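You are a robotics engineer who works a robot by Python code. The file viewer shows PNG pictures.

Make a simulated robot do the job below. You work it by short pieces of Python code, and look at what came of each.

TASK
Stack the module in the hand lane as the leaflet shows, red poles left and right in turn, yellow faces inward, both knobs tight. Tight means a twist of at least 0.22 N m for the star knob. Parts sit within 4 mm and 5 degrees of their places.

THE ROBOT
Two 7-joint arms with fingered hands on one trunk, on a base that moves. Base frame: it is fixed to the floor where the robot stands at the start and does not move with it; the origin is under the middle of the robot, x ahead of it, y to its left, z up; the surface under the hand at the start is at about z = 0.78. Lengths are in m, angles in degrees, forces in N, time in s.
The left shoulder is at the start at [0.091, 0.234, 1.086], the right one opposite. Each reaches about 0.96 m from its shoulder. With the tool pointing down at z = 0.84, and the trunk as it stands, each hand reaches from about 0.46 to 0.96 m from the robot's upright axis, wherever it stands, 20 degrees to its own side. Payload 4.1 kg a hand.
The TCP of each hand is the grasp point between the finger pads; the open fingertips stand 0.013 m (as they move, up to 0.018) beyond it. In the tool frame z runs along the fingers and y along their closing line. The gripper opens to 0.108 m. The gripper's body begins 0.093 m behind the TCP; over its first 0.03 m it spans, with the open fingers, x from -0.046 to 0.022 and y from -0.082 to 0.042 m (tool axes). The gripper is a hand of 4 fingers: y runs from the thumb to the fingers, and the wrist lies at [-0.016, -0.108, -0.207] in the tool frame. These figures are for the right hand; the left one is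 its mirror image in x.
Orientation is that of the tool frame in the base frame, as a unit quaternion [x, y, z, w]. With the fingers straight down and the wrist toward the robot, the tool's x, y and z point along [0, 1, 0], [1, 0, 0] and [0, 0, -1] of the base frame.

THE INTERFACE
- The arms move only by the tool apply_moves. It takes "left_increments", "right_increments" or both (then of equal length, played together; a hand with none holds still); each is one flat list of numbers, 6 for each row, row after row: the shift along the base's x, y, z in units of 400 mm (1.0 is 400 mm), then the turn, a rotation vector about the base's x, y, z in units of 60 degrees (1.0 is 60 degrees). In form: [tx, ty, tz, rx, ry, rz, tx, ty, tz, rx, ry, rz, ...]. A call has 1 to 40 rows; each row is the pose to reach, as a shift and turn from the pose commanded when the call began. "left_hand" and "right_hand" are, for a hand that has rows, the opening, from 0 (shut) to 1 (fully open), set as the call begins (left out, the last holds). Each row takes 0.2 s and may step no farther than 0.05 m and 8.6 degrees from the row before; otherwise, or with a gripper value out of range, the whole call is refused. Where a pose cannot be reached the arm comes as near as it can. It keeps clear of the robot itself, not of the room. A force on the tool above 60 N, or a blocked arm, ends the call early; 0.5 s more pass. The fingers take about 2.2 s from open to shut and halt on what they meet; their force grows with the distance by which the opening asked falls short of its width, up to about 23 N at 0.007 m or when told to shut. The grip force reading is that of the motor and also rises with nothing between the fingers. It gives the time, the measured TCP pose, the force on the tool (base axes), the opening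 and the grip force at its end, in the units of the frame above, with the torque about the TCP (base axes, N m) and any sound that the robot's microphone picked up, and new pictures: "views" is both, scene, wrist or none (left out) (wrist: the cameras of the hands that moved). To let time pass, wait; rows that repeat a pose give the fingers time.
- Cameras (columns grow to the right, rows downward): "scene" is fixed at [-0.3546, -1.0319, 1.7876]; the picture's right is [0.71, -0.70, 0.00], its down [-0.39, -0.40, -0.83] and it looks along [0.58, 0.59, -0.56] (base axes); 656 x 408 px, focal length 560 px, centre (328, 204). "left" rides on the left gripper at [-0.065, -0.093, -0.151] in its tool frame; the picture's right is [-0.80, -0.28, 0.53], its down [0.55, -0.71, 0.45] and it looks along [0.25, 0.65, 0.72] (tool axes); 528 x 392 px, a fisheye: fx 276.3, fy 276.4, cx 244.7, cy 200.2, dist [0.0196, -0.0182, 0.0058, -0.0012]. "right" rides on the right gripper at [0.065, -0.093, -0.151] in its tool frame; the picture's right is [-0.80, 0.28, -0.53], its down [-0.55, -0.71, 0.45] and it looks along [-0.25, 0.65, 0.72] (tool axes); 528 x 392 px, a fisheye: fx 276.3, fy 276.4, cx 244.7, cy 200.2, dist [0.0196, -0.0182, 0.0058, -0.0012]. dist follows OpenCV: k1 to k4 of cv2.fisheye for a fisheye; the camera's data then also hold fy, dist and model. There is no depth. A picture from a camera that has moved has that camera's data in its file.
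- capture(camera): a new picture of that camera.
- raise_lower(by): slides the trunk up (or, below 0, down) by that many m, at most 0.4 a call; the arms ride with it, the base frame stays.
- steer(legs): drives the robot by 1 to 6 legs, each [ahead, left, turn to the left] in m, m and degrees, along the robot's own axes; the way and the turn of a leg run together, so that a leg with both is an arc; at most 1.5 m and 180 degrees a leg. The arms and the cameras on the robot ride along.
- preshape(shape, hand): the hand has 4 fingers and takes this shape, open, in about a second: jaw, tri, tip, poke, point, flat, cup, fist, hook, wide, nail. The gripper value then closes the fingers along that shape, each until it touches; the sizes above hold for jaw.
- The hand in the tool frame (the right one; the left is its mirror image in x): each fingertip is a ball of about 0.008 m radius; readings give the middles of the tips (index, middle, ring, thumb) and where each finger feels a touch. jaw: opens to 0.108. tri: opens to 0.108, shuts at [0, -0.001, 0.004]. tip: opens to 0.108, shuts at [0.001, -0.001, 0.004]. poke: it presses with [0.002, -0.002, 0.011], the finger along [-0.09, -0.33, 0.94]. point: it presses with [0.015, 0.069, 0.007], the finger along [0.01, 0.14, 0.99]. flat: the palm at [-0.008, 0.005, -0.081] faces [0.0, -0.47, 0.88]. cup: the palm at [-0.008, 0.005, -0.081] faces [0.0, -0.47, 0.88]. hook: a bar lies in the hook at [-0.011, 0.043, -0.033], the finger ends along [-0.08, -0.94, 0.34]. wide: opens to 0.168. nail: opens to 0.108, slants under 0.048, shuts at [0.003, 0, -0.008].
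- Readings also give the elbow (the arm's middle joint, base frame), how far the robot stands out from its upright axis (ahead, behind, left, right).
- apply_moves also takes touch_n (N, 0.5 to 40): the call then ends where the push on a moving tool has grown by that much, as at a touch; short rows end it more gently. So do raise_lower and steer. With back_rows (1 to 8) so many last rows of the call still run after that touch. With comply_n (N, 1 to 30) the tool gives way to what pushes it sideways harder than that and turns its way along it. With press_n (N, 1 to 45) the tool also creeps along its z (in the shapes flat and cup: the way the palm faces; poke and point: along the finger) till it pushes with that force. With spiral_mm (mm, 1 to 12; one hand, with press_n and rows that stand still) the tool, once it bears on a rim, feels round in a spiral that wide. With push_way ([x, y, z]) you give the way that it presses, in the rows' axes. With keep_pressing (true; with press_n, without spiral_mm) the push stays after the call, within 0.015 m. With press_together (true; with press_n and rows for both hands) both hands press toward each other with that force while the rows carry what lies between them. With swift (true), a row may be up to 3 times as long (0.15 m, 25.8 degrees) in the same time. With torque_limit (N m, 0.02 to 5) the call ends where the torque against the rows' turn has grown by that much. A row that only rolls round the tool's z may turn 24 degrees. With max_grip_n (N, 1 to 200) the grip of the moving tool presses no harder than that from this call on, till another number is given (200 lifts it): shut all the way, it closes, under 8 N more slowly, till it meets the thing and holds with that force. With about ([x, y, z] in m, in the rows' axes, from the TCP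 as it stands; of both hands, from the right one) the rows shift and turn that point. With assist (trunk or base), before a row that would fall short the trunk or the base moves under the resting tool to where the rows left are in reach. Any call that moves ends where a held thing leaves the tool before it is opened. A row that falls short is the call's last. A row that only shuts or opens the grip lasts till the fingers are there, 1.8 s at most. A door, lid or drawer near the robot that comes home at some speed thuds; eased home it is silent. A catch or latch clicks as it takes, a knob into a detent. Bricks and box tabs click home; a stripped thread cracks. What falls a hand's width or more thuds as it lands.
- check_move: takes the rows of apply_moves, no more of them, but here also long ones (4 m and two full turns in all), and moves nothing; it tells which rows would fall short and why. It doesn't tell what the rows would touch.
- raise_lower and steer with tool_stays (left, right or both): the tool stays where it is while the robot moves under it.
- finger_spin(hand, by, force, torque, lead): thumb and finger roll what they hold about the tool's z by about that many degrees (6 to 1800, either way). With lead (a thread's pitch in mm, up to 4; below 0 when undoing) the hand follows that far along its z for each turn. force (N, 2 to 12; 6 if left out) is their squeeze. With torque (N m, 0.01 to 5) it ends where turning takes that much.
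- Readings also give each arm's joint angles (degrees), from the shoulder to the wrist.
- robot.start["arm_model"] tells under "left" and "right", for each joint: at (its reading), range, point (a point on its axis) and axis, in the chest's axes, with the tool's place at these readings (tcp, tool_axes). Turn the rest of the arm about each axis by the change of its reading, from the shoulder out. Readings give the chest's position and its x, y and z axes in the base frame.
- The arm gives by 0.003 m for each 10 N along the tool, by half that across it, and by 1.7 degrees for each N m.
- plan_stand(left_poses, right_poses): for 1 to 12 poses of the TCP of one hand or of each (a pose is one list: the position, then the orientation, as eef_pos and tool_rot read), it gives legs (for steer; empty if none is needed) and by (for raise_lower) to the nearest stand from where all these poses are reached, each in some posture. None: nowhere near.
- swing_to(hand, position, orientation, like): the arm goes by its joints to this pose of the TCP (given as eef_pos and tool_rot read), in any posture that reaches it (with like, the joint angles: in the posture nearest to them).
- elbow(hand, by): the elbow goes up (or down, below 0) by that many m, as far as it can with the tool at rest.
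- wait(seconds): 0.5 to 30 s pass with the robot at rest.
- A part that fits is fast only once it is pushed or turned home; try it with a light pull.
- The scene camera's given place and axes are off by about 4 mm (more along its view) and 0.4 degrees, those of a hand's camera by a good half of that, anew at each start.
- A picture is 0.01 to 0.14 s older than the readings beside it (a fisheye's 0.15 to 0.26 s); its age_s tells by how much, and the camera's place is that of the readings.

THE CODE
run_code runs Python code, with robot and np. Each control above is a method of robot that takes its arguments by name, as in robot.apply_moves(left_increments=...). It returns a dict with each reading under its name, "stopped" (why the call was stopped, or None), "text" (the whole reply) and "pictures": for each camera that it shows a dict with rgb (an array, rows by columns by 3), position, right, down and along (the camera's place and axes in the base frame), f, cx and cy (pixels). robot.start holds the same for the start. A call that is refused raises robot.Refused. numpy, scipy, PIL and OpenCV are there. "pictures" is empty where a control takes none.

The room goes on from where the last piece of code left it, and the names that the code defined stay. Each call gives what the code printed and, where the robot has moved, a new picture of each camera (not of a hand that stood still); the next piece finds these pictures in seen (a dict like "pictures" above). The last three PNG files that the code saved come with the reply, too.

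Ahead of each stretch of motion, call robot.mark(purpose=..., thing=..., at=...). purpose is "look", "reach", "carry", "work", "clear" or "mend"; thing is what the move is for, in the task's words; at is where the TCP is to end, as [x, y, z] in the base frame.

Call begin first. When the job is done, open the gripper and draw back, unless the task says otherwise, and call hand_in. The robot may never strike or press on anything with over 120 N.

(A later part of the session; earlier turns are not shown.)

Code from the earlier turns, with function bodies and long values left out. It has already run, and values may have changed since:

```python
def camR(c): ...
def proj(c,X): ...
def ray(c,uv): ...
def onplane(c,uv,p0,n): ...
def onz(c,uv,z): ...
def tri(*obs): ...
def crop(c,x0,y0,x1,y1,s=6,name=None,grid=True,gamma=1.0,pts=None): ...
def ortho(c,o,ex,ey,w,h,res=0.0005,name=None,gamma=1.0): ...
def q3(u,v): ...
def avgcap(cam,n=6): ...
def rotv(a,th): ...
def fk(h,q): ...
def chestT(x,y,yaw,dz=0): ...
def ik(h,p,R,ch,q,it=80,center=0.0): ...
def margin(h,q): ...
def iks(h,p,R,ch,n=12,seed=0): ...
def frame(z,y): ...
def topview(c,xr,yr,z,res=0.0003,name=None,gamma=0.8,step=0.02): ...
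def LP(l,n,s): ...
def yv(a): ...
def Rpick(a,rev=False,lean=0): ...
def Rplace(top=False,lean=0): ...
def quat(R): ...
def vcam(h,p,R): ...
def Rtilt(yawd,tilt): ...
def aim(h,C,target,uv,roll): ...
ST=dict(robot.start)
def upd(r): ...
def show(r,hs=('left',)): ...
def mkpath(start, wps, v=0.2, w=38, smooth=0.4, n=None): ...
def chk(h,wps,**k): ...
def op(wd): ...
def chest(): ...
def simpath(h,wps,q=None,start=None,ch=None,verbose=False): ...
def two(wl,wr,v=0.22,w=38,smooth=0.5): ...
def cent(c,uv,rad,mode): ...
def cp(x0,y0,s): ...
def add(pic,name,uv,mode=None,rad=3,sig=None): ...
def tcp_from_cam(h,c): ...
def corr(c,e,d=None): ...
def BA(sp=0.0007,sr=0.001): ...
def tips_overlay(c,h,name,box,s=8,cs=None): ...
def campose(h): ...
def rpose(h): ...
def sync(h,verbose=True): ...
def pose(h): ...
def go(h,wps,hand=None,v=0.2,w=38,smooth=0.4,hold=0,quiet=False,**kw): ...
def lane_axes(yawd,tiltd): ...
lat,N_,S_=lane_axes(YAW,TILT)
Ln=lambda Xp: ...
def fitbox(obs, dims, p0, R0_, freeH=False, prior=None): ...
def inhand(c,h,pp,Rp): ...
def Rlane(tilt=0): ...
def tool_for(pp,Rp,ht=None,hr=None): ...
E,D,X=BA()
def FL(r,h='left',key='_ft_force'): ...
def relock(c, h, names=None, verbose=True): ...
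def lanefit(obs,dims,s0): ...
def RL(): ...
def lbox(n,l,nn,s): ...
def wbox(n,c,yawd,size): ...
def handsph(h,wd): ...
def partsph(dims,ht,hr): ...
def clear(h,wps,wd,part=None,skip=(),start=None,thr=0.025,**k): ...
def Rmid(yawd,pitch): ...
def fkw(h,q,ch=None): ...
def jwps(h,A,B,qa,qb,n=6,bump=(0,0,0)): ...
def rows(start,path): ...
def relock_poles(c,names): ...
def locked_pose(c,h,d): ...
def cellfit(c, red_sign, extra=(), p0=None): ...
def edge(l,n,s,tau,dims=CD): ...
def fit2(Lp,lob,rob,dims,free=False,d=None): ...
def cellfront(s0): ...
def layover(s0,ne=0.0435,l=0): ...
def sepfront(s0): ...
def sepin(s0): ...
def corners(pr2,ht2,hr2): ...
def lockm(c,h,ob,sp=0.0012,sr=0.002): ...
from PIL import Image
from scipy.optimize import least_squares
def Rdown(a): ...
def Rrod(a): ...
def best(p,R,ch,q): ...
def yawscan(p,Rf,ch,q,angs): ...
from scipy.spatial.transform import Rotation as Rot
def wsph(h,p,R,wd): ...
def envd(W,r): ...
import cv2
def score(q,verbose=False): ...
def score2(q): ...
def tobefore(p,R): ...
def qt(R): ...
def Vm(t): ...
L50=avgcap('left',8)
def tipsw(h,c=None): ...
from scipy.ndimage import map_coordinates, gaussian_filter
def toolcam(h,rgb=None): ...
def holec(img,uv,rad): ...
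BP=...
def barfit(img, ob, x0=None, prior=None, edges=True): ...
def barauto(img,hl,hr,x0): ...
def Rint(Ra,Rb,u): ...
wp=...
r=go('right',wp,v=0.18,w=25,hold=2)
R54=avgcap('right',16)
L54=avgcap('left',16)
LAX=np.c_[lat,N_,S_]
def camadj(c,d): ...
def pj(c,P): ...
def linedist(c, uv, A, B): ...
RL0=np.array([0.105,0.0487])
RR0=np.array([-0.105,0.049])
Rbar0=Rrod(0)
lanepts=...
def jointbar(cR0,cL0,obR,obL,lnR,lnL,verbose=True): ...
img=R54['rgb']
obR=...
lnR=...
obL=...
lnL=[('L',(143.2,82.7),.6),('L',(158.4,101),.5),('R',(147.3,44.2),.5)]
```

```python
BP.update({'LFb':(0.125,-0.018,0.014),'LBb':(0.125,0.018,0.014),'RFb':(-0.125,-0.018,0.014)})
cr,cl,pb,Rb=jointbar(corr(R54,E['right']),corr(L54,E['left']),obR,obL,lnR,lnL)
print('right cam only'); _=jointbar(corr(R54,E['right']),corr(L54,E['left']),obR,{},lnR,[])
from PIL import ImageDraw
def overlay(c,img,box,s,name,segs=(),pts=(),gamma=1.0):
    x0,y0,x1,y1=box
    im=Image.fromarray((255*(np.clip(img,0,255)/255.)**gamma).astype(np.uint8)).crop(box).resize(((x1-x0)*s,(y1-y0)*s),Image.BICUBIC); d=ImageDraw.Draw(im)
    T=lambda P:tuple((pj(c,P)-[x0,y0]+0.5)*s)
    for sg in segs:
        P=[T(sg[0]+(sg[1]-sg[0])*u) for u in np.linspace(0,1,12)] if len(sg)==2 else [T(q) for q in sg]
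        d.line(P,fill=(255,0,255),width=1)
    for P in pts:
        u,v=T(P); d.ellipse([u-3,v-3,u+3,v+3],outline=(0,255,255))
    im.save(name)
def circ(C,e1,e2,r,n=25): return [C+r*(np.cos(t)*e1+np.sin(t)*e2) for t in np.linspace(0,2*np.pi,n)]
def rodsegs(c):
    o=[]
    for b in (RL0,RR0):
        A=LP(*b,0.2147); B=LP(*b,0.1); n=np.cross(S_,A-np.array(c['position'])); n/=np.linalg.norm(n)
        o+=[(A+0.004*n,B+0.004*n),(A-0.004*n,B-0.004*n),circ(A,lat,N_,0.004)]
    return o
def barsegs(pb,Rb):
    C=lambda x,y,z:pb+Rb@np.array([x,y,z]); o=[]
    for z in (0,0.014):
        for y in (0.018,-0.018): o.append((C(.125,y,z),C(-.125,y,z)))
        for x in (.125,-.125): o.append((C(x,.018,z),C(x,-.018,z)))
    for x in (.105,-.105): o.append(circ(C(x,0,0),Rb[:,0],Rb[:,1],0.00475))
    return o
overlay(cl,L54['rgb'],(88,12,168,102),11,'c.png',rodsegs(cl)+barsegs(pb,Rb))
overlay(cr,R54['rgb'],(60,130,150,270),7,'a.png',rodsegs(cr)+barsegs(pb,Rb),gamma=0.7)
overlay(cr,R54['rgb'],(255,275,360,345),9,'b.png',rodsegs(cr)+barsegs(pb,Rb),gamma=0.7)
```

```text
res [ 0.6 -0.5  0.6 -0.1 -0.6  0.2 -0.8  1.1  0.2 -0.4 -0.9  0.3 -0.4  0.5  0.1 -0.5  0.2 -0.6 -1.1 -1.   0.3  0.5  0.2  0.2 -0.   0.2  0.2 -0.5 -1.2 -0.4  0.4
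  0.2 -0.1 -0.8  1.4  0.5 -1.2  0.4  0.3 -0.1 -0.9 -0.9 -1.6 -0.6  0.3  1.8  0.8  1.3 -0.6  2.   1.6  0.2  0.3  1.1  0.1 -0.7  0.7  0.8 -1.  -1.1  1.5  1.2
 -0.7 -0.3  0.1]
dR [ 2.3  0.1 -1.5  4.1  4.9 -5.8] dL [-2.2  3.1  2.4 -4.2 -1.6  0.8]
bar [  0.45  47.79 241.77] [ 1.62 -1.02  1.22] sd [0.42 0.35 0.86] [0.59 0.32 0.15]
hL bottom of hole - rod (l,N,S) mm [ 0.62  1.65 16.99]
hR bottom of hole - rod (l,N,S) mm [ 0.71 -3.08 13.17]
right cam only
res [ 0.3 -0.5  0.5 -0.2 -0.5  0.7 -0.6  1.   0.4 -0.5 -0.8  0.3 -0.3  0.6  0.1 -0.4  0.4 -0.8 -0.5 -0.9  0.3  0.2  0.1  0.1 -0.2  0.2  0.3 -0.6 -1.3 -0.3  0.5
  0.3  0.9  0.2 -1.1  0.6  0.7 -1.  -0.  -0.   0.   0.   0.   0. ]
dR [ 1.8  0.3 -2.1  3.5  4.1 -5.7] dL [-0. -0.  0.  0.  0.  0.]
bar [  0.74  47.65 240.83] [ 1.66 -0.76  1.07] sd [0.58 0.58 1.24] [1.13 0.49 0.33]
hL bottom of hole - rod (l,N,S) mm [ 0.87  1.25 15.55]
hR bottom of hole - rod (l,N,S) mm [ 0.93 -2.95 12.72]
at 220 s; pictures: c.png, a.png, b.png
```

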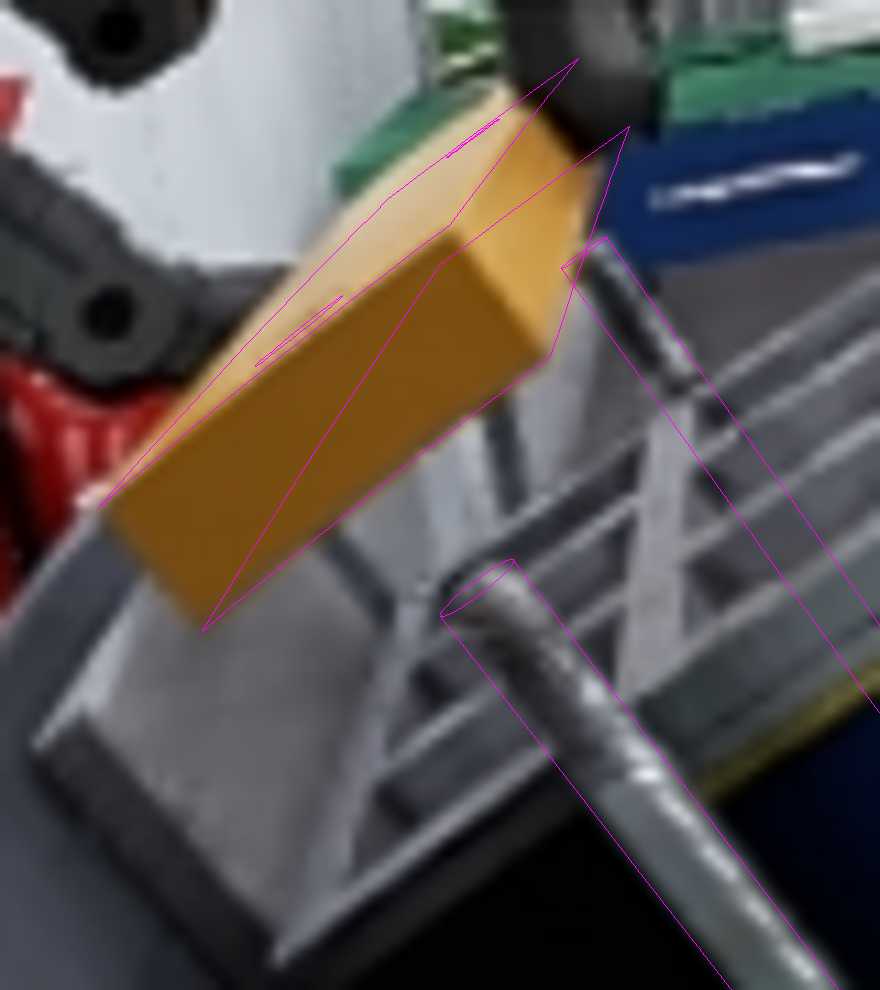

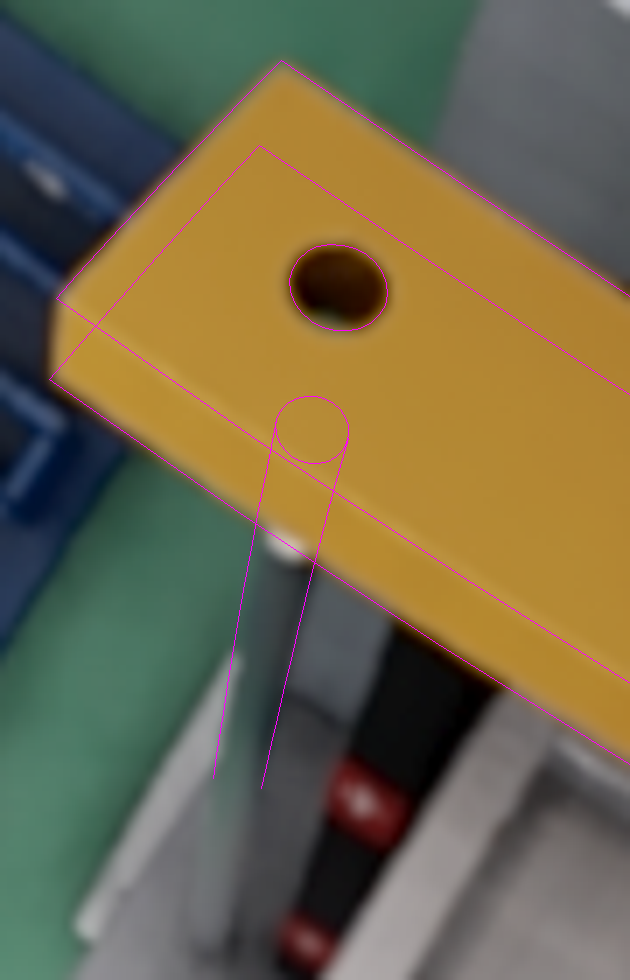

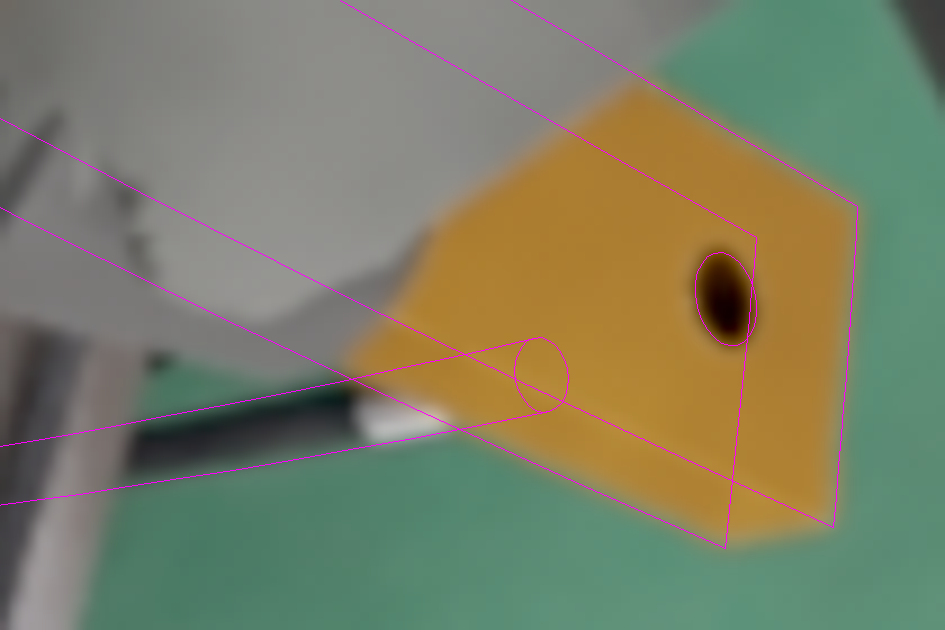

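```python
BL={'bt':((.125,.018,0),(-.125,.018,0)),'ft':((.125,-.018,0),(-.125,-.018,0)),'fb':((.125,-.018,.014),(-.125,-.018,.014)),'rt':((-.125,.018,0),(-.125,-.018,0))}
def jointbar(cR0,cL0,obR,obL,lnR,lnL,verbose=True,fixL=None):
    def unpack(x):
        return camadj(cR0,x[:6]),camadj(cL0,x[6:12]),LP(*x[12:15]),Rot.from_rotvec(LAX@x[15:18]).as_matrix()@Rbar0
    def fun(x):
        cr,cl,pb,Rb=unpack(x); o=[]
        for c,ob,ln in ((cr,obR,lnR),(cl,obL,lnL)):
            for k,(uv,s) in ob.items():
                P=pb+Rb@np.array(BP[k]) if k in BP else LP(*lanepts[k])
                o+=list((pj(c,P)-uv)/s)
            for side,uv,s in ln:
                if side in BL: A,B=[pb+Rb@np.array(q) for q in BL[side]]
                else:
                    b=RL0 if side=='L' else RR0; A,B=LP(*b,0.2),LP(*b,0.0)
                o.append(linedist(c,uv,A,B)/s)
        o+=list(x[:3]/0.002)+list(x[3:6]/0.006)+list(x[6:9]/0.002)+list(x[9:12]/0.006)
        return np.array(o)
    x0=np.r_[np.zeros(12),0,0.049,0.24,0,0,0]
    s=least_squares(fun,x0,loss='soft_l1'); x=s.x; cr,cl,pb,Rb=unpack(x)
    cov=np.linalg.inv(s.jac.T@s.jac)
    if verbose:
        print('res',np.round(s.fun,1)); print('dR',np.round(x[:6]*1e3,1),'dL',np.round(x[6:12]*1e3,1))
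        print('bar',np.round(x[12:15]*1e3,2),np.round(np.degrees(x[15:18]),2),'sd',np.round(np.sqrt(np.diag(cov))[12:15]*1e3,2),np.round(np.degrees(np.sqrt(np.diag(cov))[15:18]),2))
        for k,b in (('hL',RL0),('hR',RR0)):
            print(k,'bottom of hole - rod (l,N,S) mm',np.round((Ln(pb+Rb@(np.array(BP[k])+[0,0,0.014]))-np.r_[b,0.2147])*1e3,2))
    return cr,cl,pb,Rb
lnL2=lnL+[('bt',(108.3,41.9),.5),('bt',(117,30),.5),('rt',(126,23.5),.5),('rt',(132.5,19.8),.5),('ft',(135.0,21.8),.5),('fb',(142.1,26.9),.5)]
cr,cl,pb,Rb=jointbar(corr(R54,E['right']),corr(L54,E['left']),obR,obL,lnR,lnL2)
overlay(cl,L54['rgb'],(88,12,168,102),11,'c.png',rodsegs(cl)+barsegs(pb,Rb))
```

```text
res [ 0.  -0.5  0.8 -0.2 -0.5  0.7 -0.5  1.2  0.7 -0.5 -0.3  0.3 -0.3  0.7  0.2 -0.4  0.2 -0.9 -2.9 -1.1  0.   0.6 -0.3  0.1 -0.2 -0.1  1.  -0.4 -1.5 -0.4  0.4
  0.1  0.1 -0.8  1.5  0.7 -1.8  0.2 -0.3 -0.2 -0.7 -1.  -2.4 -1.8  0.3  1.7  0.4  0.6 -0.7  1.8  1.7  0.4  0.3 -1.1 -3.5 -1.2  0.5  0.6  0.2  1.1  0.2  0.2
  0.5  0.6 -0.3 -0.5  1.2  1.8  0.1  0.  -0.4]
dR [ 2.2  0.4  0.3  2.8  3.4 -2. ] dL [-1.   2.4  3.7  0.7  0.2 -2.1]
bar [  0.97  47.93 243.28] [ 1.27 -0.44  1.14] sd [0.42 0.36 0.7 ] [0.58 0.25 0.15]
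hL bottom of hole - rod (l,N,S) mm [ 1.05  1.62 15.41]
hR bottom of hole - rod (l,N,S) mm [ 1.1  -2.84 13.75]
at 220 s; pictures: c.png
```

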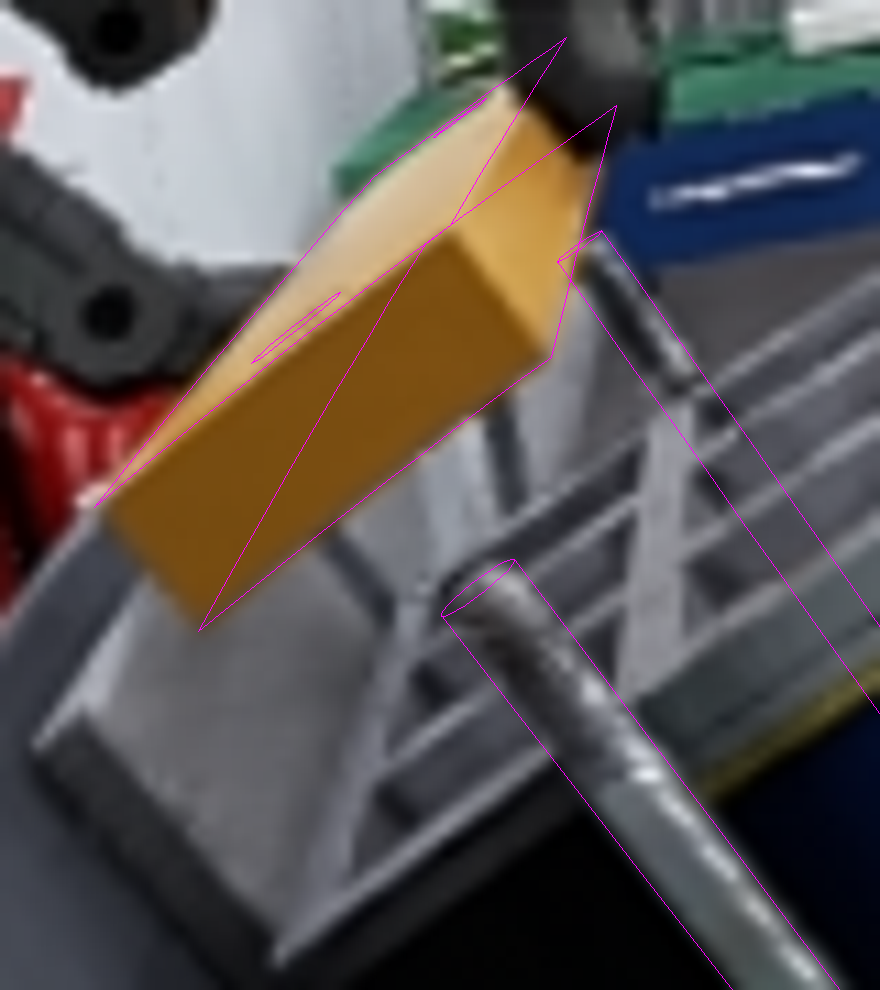

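```python
def bartarget(S_top):
    # tool pose that puts the bar's top middle at S_top on the rods' line
    p,R=pose('right')
    yawc=np.arctan2(RL0[1]-RR0[1],0.21)
    Rgoal=rotv(S_,yawc)@Rbar0
    dR=Rgoal@Rb.T; pgoal=LP(0,(RL0[1]+RR0[1])/2,S_top)
    return pgoal+dR@(p-pb), dR@R
pt,Rt=bartarget(0.2147+0.014+0.003)
print(np.round(Ln(pt),4),np.round(np.degrees(LAX.T@Rot.from_matrix(Rt@pose('right')[1].T).as_rotvec()),2))
r=go('right',[(pt,Rt,0.02)],hold=1,touch_n=2.0)
R55=avgcap('right',16); L55=avgcap('left',16)
crop(R55,60,130,150,300,7,'a.png',gamma=0.7)
crop(R55,240,275,360,365,9,'b.png',gamma=0.7)
crop(L55,88,12,168,102,12,'c.png')
```

```text
[-0.0009  0.0499  0.2314] [-1.27  0.44 -1.22]
t 221.5 stopped: None
  right p [0.4728, -0.0497, 1.0619] q [0.672, 0.714, -0.148, -0.128] F [-0.5, 0.2, -2.9] T [0.05, -0.04, 0.03] w 0.0281 g 22.9 J [79.9, 30.4, -58.4, 92.8, -109.6, 99.0, -109.0]
  > right_touch: [[0.0092, 0.0162, 0.0041], [-0.0083, 0.0183, 0.0036], -, [-0.0013, -0.0177, 0.0027]]
  > right joints allow a turn about the tool's z of: [120.0, -50.0]
at 222 s; pictures: scene, right, a.png, b.png, c.png
```

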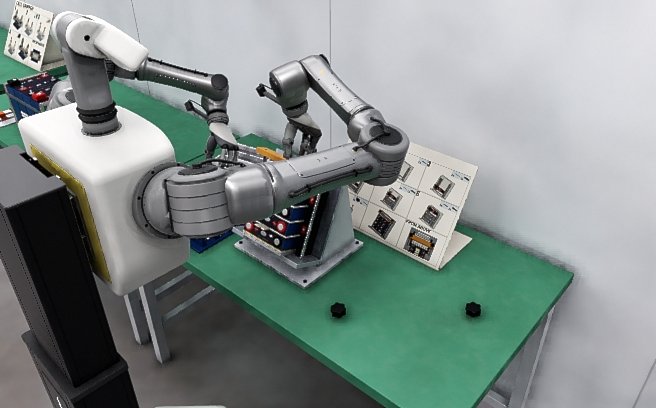

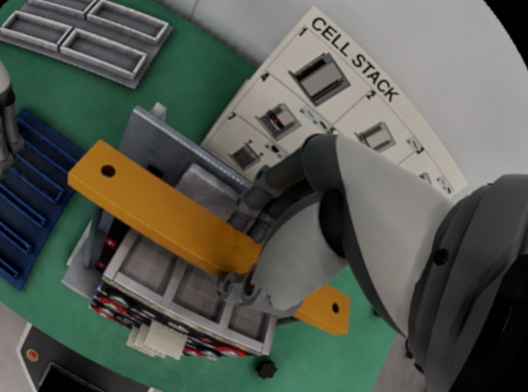

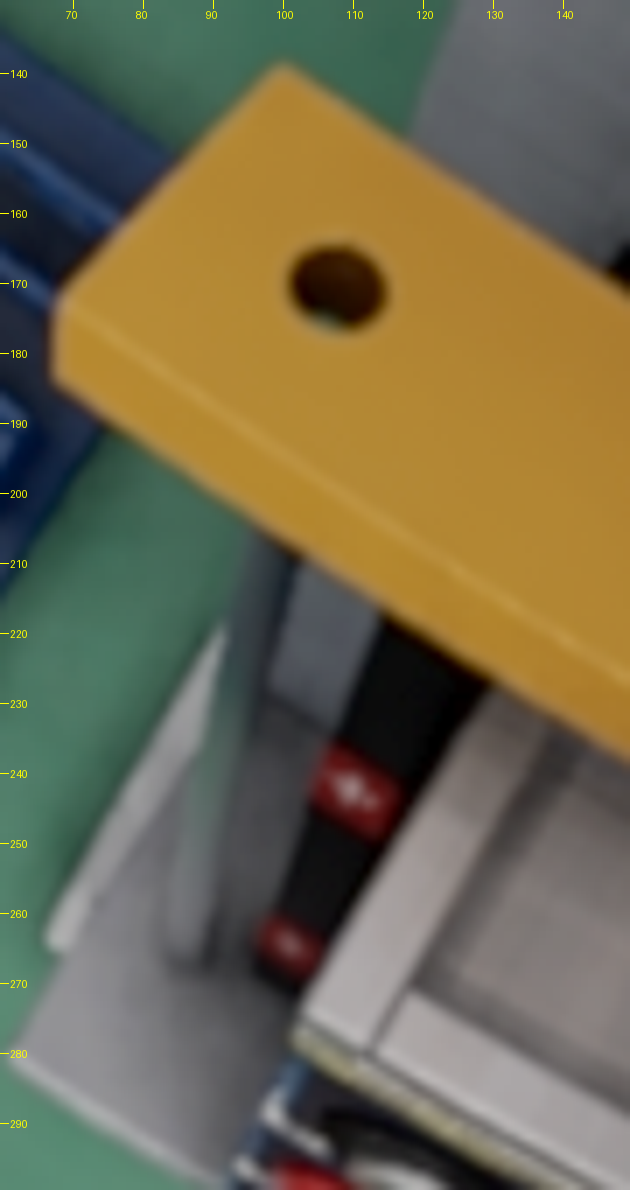

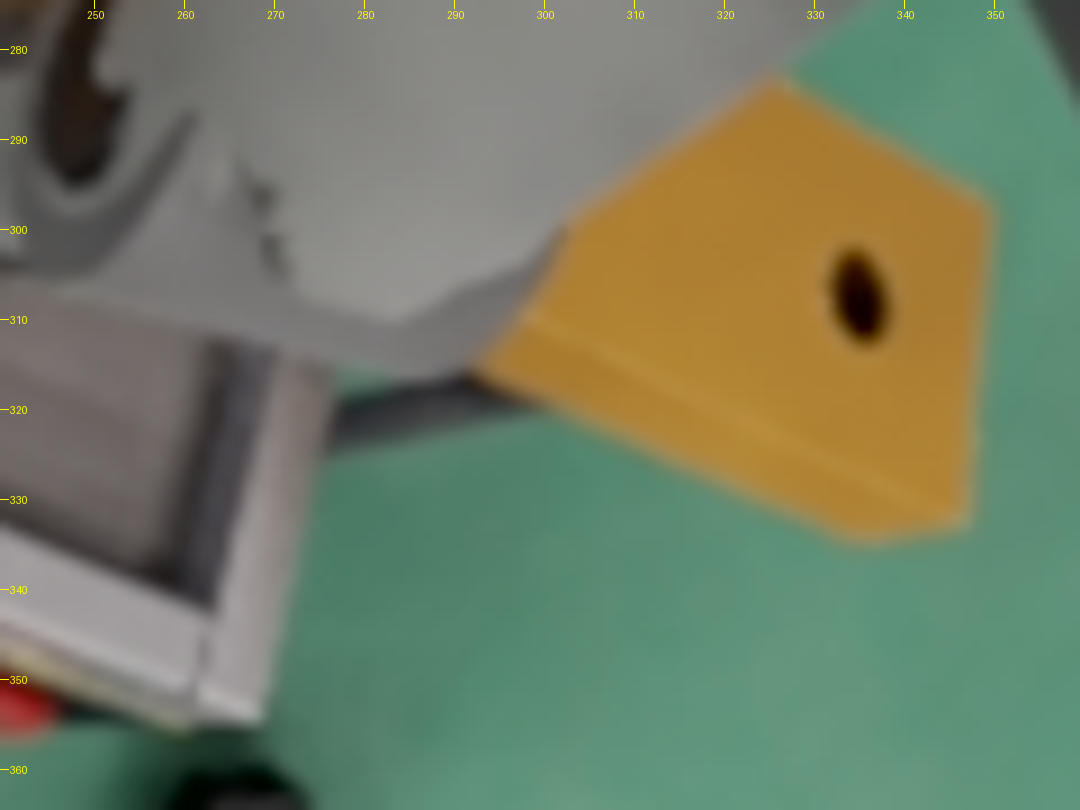

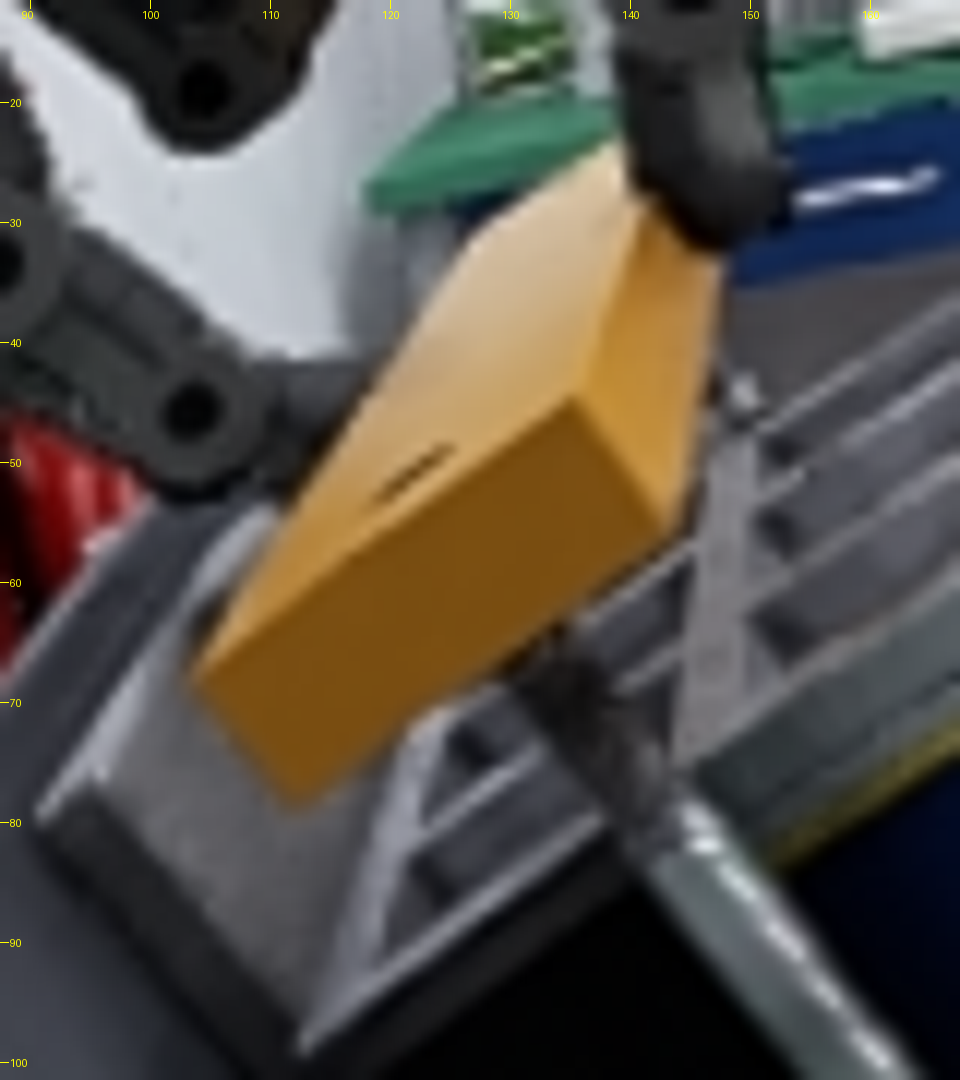

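```python
img=R55['rgb']
obR={'hL':(holec(img,(107.6,170.4),9),0.25),'hR':(holec(img,(335,307.5),7),0.25),'LB':((100,138),.5),'LF':((68,171.5),.6),'LFb':((66.5,184),.6),'RB':((350.2,297.3),.5),'RF':((347.3,332.8),.5),'RFb':((335,335.8),.8),
 'eFL':((102.2,275.3),.8),'eFR':((268.8,354.8),.8),'labL2':((109.6,242.3),.5),'labL1':((100.8,264.5),.5),'fFL':((60.3,280.3),1.0)}
lnR=[('L',(98.0,208),.45),('L',(93.6,228),.6),('L',(86.6,265.5),.6),('R',(290,319.0),.4),('R',(277,321.8),.35)]
f=cp(88,12,12)
obL={'LF':(f(572,397),.4),'LFb':(f(668,533),.4),'LB':(f(191,683),.4),'LBb':(f(295,815),.4),'RB':(f(474,237),.6),'hL':(f(413,473),.4),'rodLt':((131.3,65.4),.5),'rodRt':((141.4,34.8),.5),'eFL':((183.1,49.9),.8),'eFR':((174.1,31.9),.8),'eBL':((112.6,99.3),.8)}
lnL3=lnL+[('rt',f(600,150),.5),('ft',f(643,215),.5),('fb',f(724,275),.5)]
cr,cl,pb,Rb=jointbar(corr(R55,E['right']),corr(L54,E['left']),obR,obL,lnR,lnL3)
overlay(cl,L55['rgb'],(88,12,168,102),11,'c.png',rodsegs(cl)+barsegs(pb,Rb))
overlay(cr,R55['rgb'],(60,130,150,270),7,'a.png',rodsegs(cr)+barsegs(pb,Rb),gamma=0.7)
overlay(cr,R55['rgb'],(255,275,360,345),9,'b.png',rodsegs(cr)+barsegs(pb,Rb),gamma=0.7)
```

```text
res [ 0.3 -0.5  0.7 -0.  -0.6  0.6 -0.7  1.3  0.4 -0.4 -0.5  0.2 -0.3  0.5  0.1 -0.5  0.5 -1.4 -2.  -1.   0.3  0.5  0.4  0.   0.1  0.4  0.2 -0.4 -1.1  0.   0.1
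  0.1 -1.2  2.1  0.5 -0.9 -0.4  0.4  0.1  0.5  0.3 -2.   1.8 -0.4 -0.9 -1.8 -1.3  0.5  1.8  0.7  1.  -0.5  1.8  1.8  0.4  0.5 -0.5  0.4  0.3  0.1  0.  -0.5
 -0.2  0.2 -0.3 -0.7  1.4  1.6 -0.2  0.1 -0. ]
dR [ 0.2  0.  -1.  -1.2  0.9 -1.8] dL [-1.5  2.9  3.3 -1.3  0.5 -0.3]
bar [  0.2   49.   231.32] [ 0.15 -0.24 -0.07] sd [0.38 0.33 0.66] [0.58 0.24 0.15]
hL bottom of hole - rod (l,N,S) mm [0.26 0.22 3.05]
hR bottom of hole - rod (l,N,S) mm [0.26 0.16 2.18]
at 222 s; pictures: c.png, a.png, b.png
```

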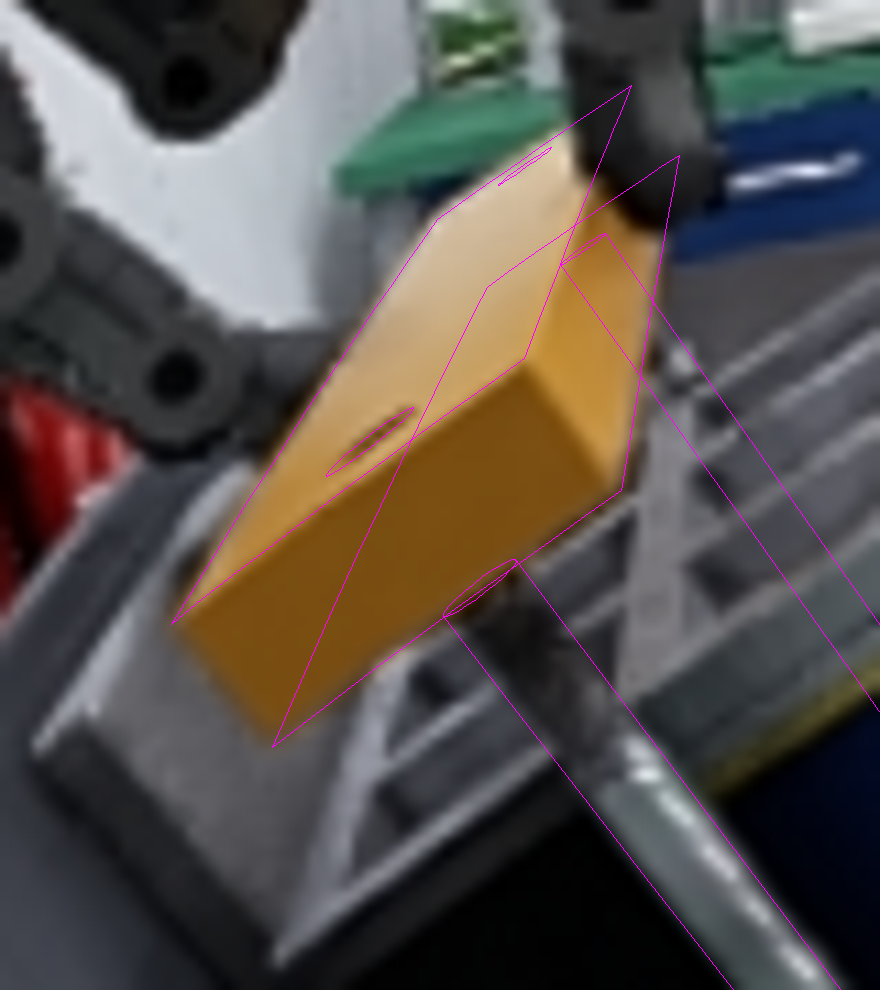

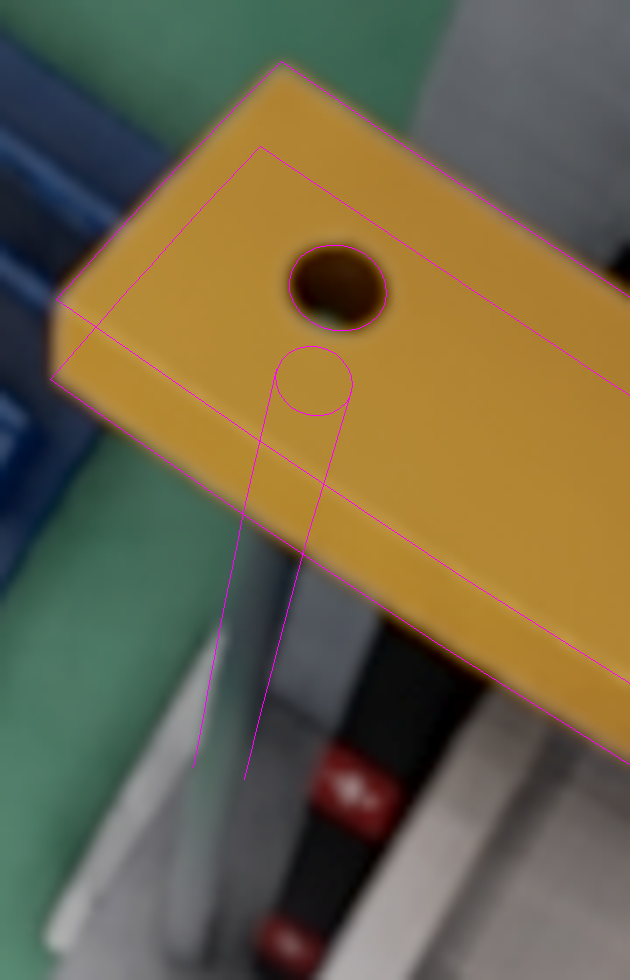

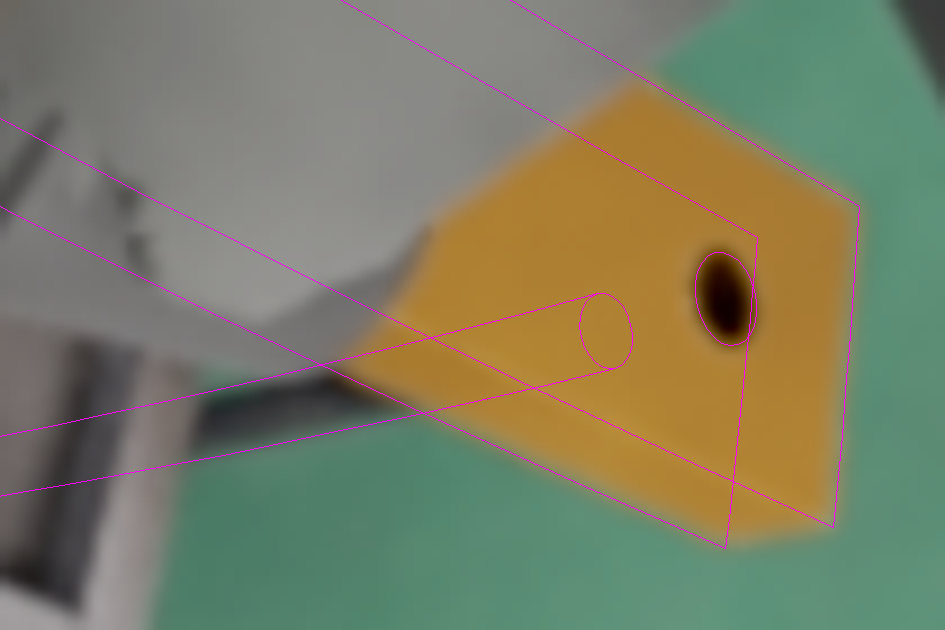

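```python
for nm,uv in {'DIP':(103.5,45.5),'DIPback':(97.5,50),'PIP':(87,33),'PIPlow':(88,44)}.items():
    print(nm,np.round(Ln(onplane(cl,uv,LP(0.015,0,0),lat)),4))
p,R=pose('right')
p1=p-0.0002*lat-0.0002*N_
r=go('right',[(p1-0.006*S_,R,0.006),(p1-0.019*S_,R,0.015)],smooth=0,touch_n=2.5)
print(FL(r,'right'), r['right_ft_torque'], r['right_fingertips'], np.round(Ln(np.array(r['right_eef_pos'])),4))
R56=avgcap('right',4); L56=avgcap('left',4)
crop(R56,30,90,400,392,3,'a.png')
crop(L56,70,5,180,115,9,'c.png')
```

```text
DIP [0.015  0.0175 0.2431]
DIPback [0.015  0.008  0.2434]
PIP [0.015  0.0108 0.2702]
PIPlow [0.015  0.0032 0.2578]
t 223.0 stopped: stopped in row 5 (right hand): the force on the tool changed by as much as was asked; the commanded pose now lies on the row's line, as far along as the tool got
  right p [0.4731, -0.0495, 1.0604] q [0.672, 0.714, -0.148, -0.128] F [-0.3, 0.0, -3.6] T [0.0, -0.01, -0.02] w 0.0281 g 22.9 J [79.7, 30.5, -58.6, 93.1, -109.7, 98.9, -108.7]
  > right_touch: [[0.0097, 0.018, 0.0044], [-0.0097, 0.018, 0.0046], -, [-0.0013, -0.0182, 0.003]]
  > right joints allow a turn about the tool's z of: [120.0, -50.0]
  > stopped in row 5 (right hand): the force on the tool changed by as much as was asked; the commanded pose now lies on the row's line, as far along as the tool got
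sync right cam [ 0.4725 -0.0496  1.0609] read-cam [ 0.6  0.1 -0.5] [-0.05  0.13 -0.1 ] cam-cmd [-1.6  0.6 -1.1] [ 0.02 -0.3   0.2 ]
[ 0.  -1.2 -3.4] [0.0, -0.01, -0.02] [[0.0103, 0.0216, 0.0038], [-0.009, 0.0229, 0.0041], [-0.0274, -0.0049, -0.0709], [-0.0006, -0.0233, 0.0021]] [-0.0002  0.0502  0.2295]
at 223 s; pictures: scene, a.png, c.png
```

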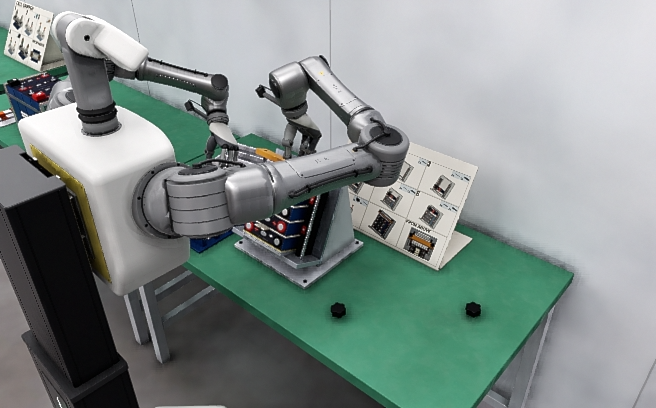

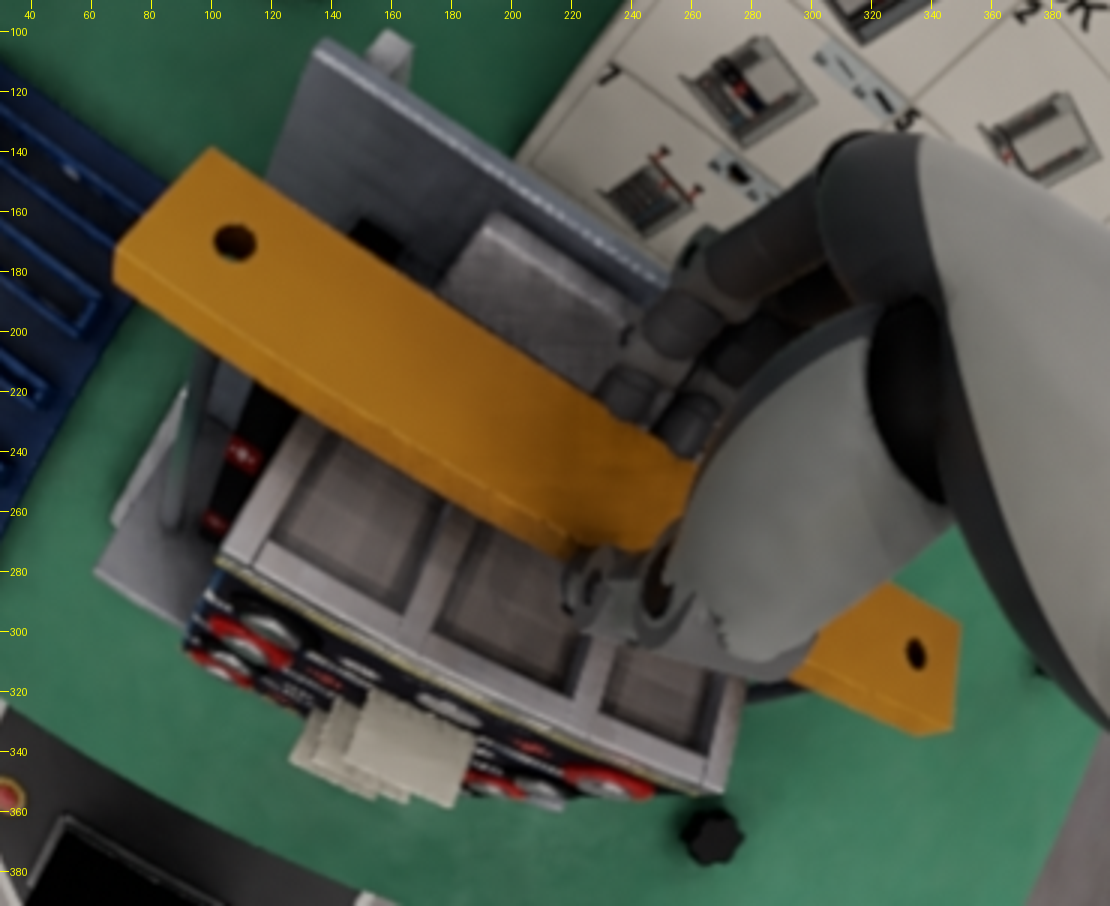

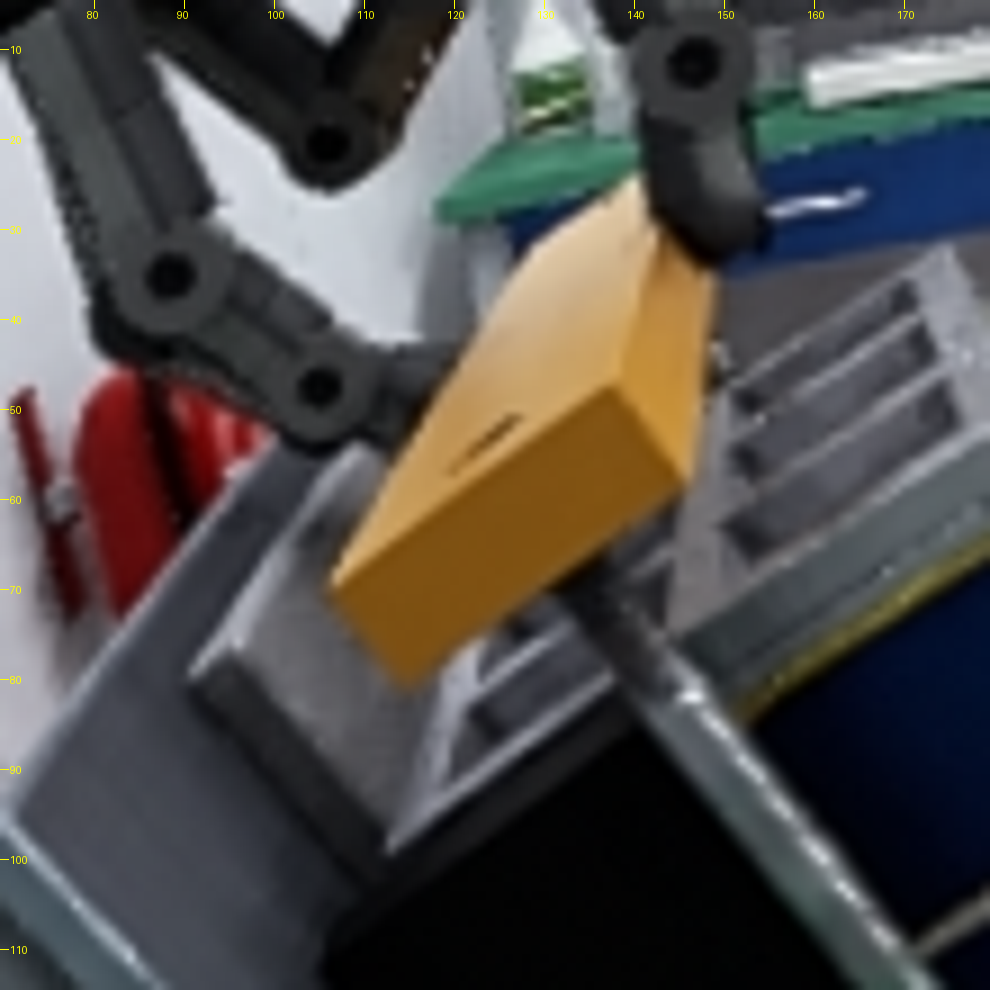

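```python
R56=avgcap('right',20); L56=avgcap('left',20)
def strip(c,img,o,ex,ey,xr,yr,res=0.0001):
    xs=np.arange(xr[0],xr[1],res); ys=np.arange(yr[1],yr[0],-res)
    P=o+xs[None,:,None]*ex+ys[:,None,None]*ey
    uv=proj(c,P.reshape(-1,3)).reshape(len(ys),len(xs),2)
    return np.stack([map_coordinates(np.array(img[...,k],float),[uv[...,1],uv[...,0]],order=3) for k in range(3)],-1),xs,ys
def marked(a,xs,lines,g=0.8):
    im=Image.fromarray((255*(np.clip(a,0,255)/255)**g).astype(np.uint8)); d=ImageDraw.Draw(im)
    for x in lines:
        u=(x-xs[0])/(xs[1]-xs[0])
        for y in range(0,im.size[1],24): d.line([(u,y),(u,y+6)],fill=(255,0,255))
    return im
def side(c,P):
    n=np.cross(S_,P-np.array(c['position'])); return n/np.linalg.norm(n)
ims=[]
for img in (L50['rgb'],L54['rgb']):
    a,xs,ys=strip(cl,img,LP(*RL0,0),N_,S_,(-0.012,0.012),(0.14,0.225)); ims.append(marked(a,xs,(-0.004,0.004)))
a,xs,ys=strip(cl,L50['rgb'],LP(*RR0,0),N_,S_,(-0.012,0.012),(0.14,0.225)); ims.append(marked(a,xs,(-0.004,0.004)))
a,xs,ys=strip(cl,L56['rgb'],LP(0.125,RL0[1],0),N_,S_,(-0.024,0.024),(0.16,0.245)); ims.append(marked(a,xs,(-0.018,0.018)))
W=Image.new('RGB',(sum(i.size[0]+6 for i in ims),ims[0].size[1])); x=0
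for i in ims: W.paste(i,(x,0)); x+=i.size[0]+6
W.save('a.png')
ims=[]
for b in (RL0,RR0):
    o=LP(*b,0); n=side(cr,LP(*b,0.2)); print(np.round(LAX.T@n,2))
    a,xs,ys=strip(cr,R55['rgb'],o,n,S_,(-0.012,0.012),(0.0,0.245),res=0.0001); 
    im=marked(a,xs,(-0.004,0.004,-0.00475,0.00475),0.6); ims.append(im.resize((480,1000)))
W=Image.new('RGB',(966,1000)); W.paste(ims[0],(0,0)); W.paste(ims[1],(486,0)); W.save('b.png')
```

```text
[ 0.94  0.34 -0.  ]
[ 0.5  -0.87 -0.  ]
at 223 s; pictures: a.png, b.png
```

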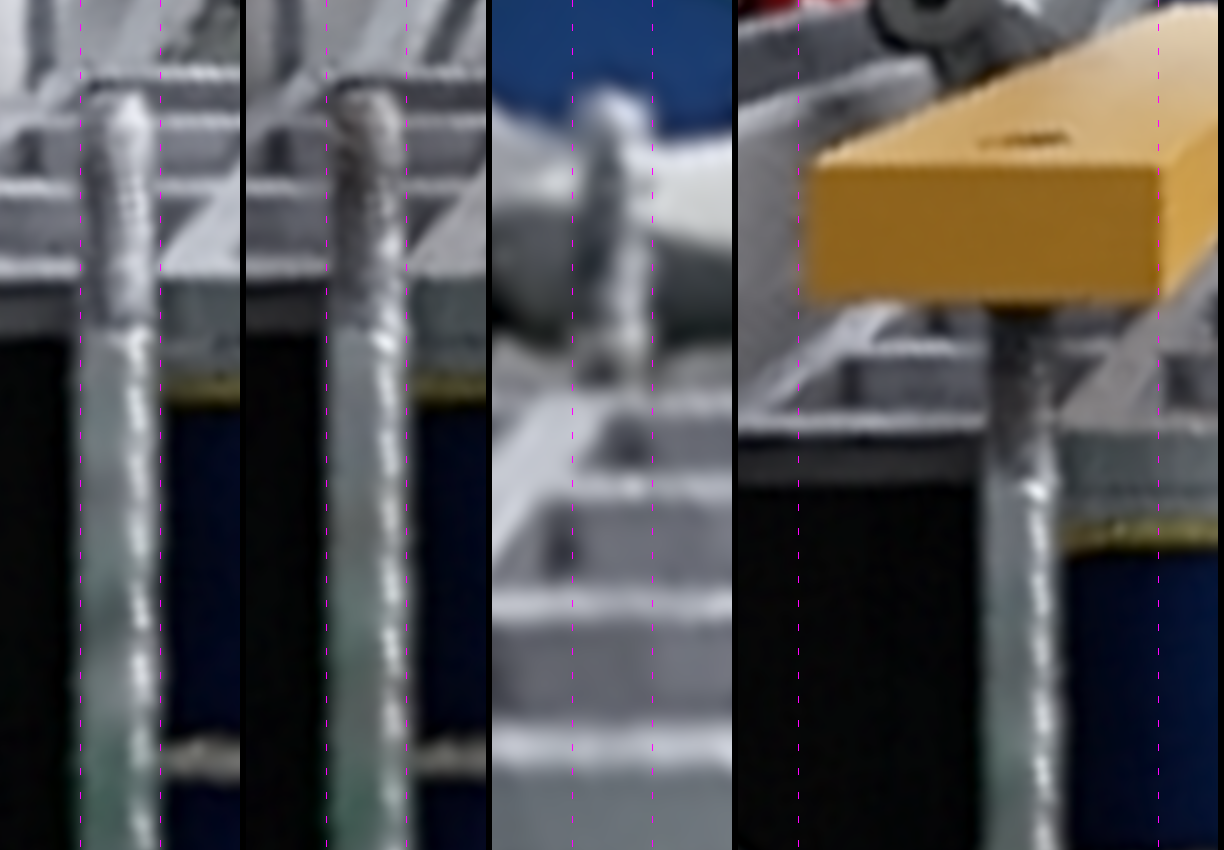

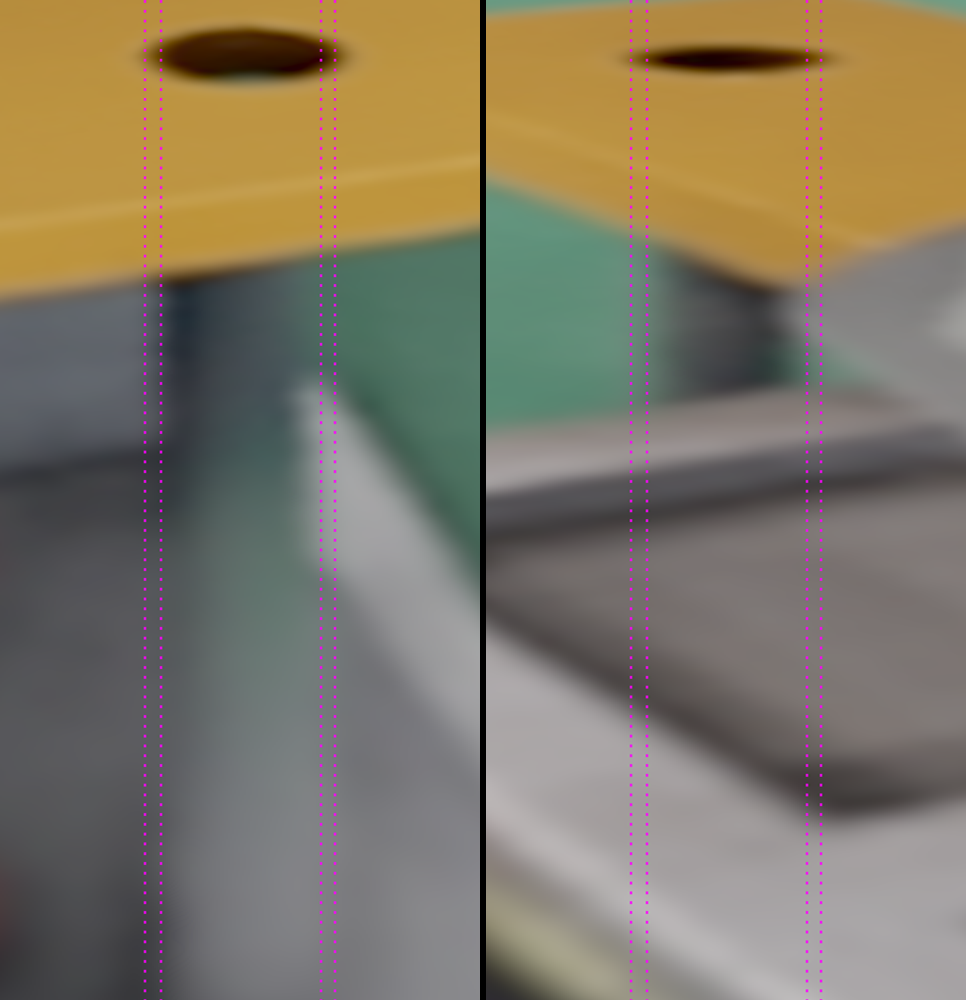

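```python
def gray(im): return np.array(im,np.float32).mean(2)
def relcam(c0,img0,img1,pts3,win=6):
    # camera pose of img1 from tracking fixed 3D points out of img0
    p0=proj(c0,np.array(pts3)).astype(np.float32).reshape(-1,1,2)
    g0=np.clip(gray(img0)*1.3,0,255).astype(np.uint8); g1=np.clip(gray(img1)*1.3,0,255).astype(np.uint8)
    p1,st,err=cv2.calcOpticalFlowPyrLK(g0,g1,p0,None,winSize=(2*win+1,2*win+1),maxLevel=2)
    p1=p1.reshape(-1,2)
    fun=lambda d:np.r_[((proj(camadj(c0,d),np.array(pts3))-p1)/0.2).ravel(),d[:3]/0.01,d[3:]/0.01]
    s=least_squares(fun,np.zeros(6),loss='soft_l1'); print('rel',np.round(LAX.T@s.x[:3]*1e3,2),np.round(np.degrees(LAX.T@s.x[3:]),2),np.round(s.fun[:-6]*0.2,1))
    return camadj(c0,s.x)
P3=[LP(*lanepts[k]) for k in ('eFL','eFR','labL2','labL1','fFL')]+[onplane(cr,uv,LP(0,0,0.189),S_) for uv in [(165,303),(218,328),(115,275),(262,343)]]+[onplane(cr,(136.5,104.5),LP(0,-0.011,0),N_),onplane(cr,(193,163),LP(0,0,0),N_),onz(cr,(70,28),0.79),onz(cr,(266,368),0.802),onz(cr,(170,25),0.795)]
cr56=relcam(cr,R55['rgb'],R56['rgb'],P3)
ims=[]
for b in (RL0,RR0):
    o=LP(*b,0); n=side(cr56,LP(*b,0.2))
    a,xs,ys=strip(cr56,R56['rgb'],o,n,S_,(-0.012,0.012),(0.08,0.245),res=0.0001); 
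    im=marked(a,xs,(-0.004,0.004,0),0.6); ims.append(im.resize((480,800)))
W=Image.new('RGB',(966,800)); W.paste(ims[0],(0,0)); W.paste(ims[1],(486,0)); W.save('b.png')
```

```text
rel [-0.16  0.38 -2.84] [ 0.01 -0.02  0.01] [ 0.2 -0.1 -0.2 -0.  -0.1 -0.   0.2  0.1  0.1  0.   0.2 -0.  -0.   0.  -0.1  0.1 -0.1  0.1 -0.2 -0.   0.5 -0.5 -0.1  0.1 -0.1  0.   0.1 -0.1]
at 223 s; pictures: b.png
```

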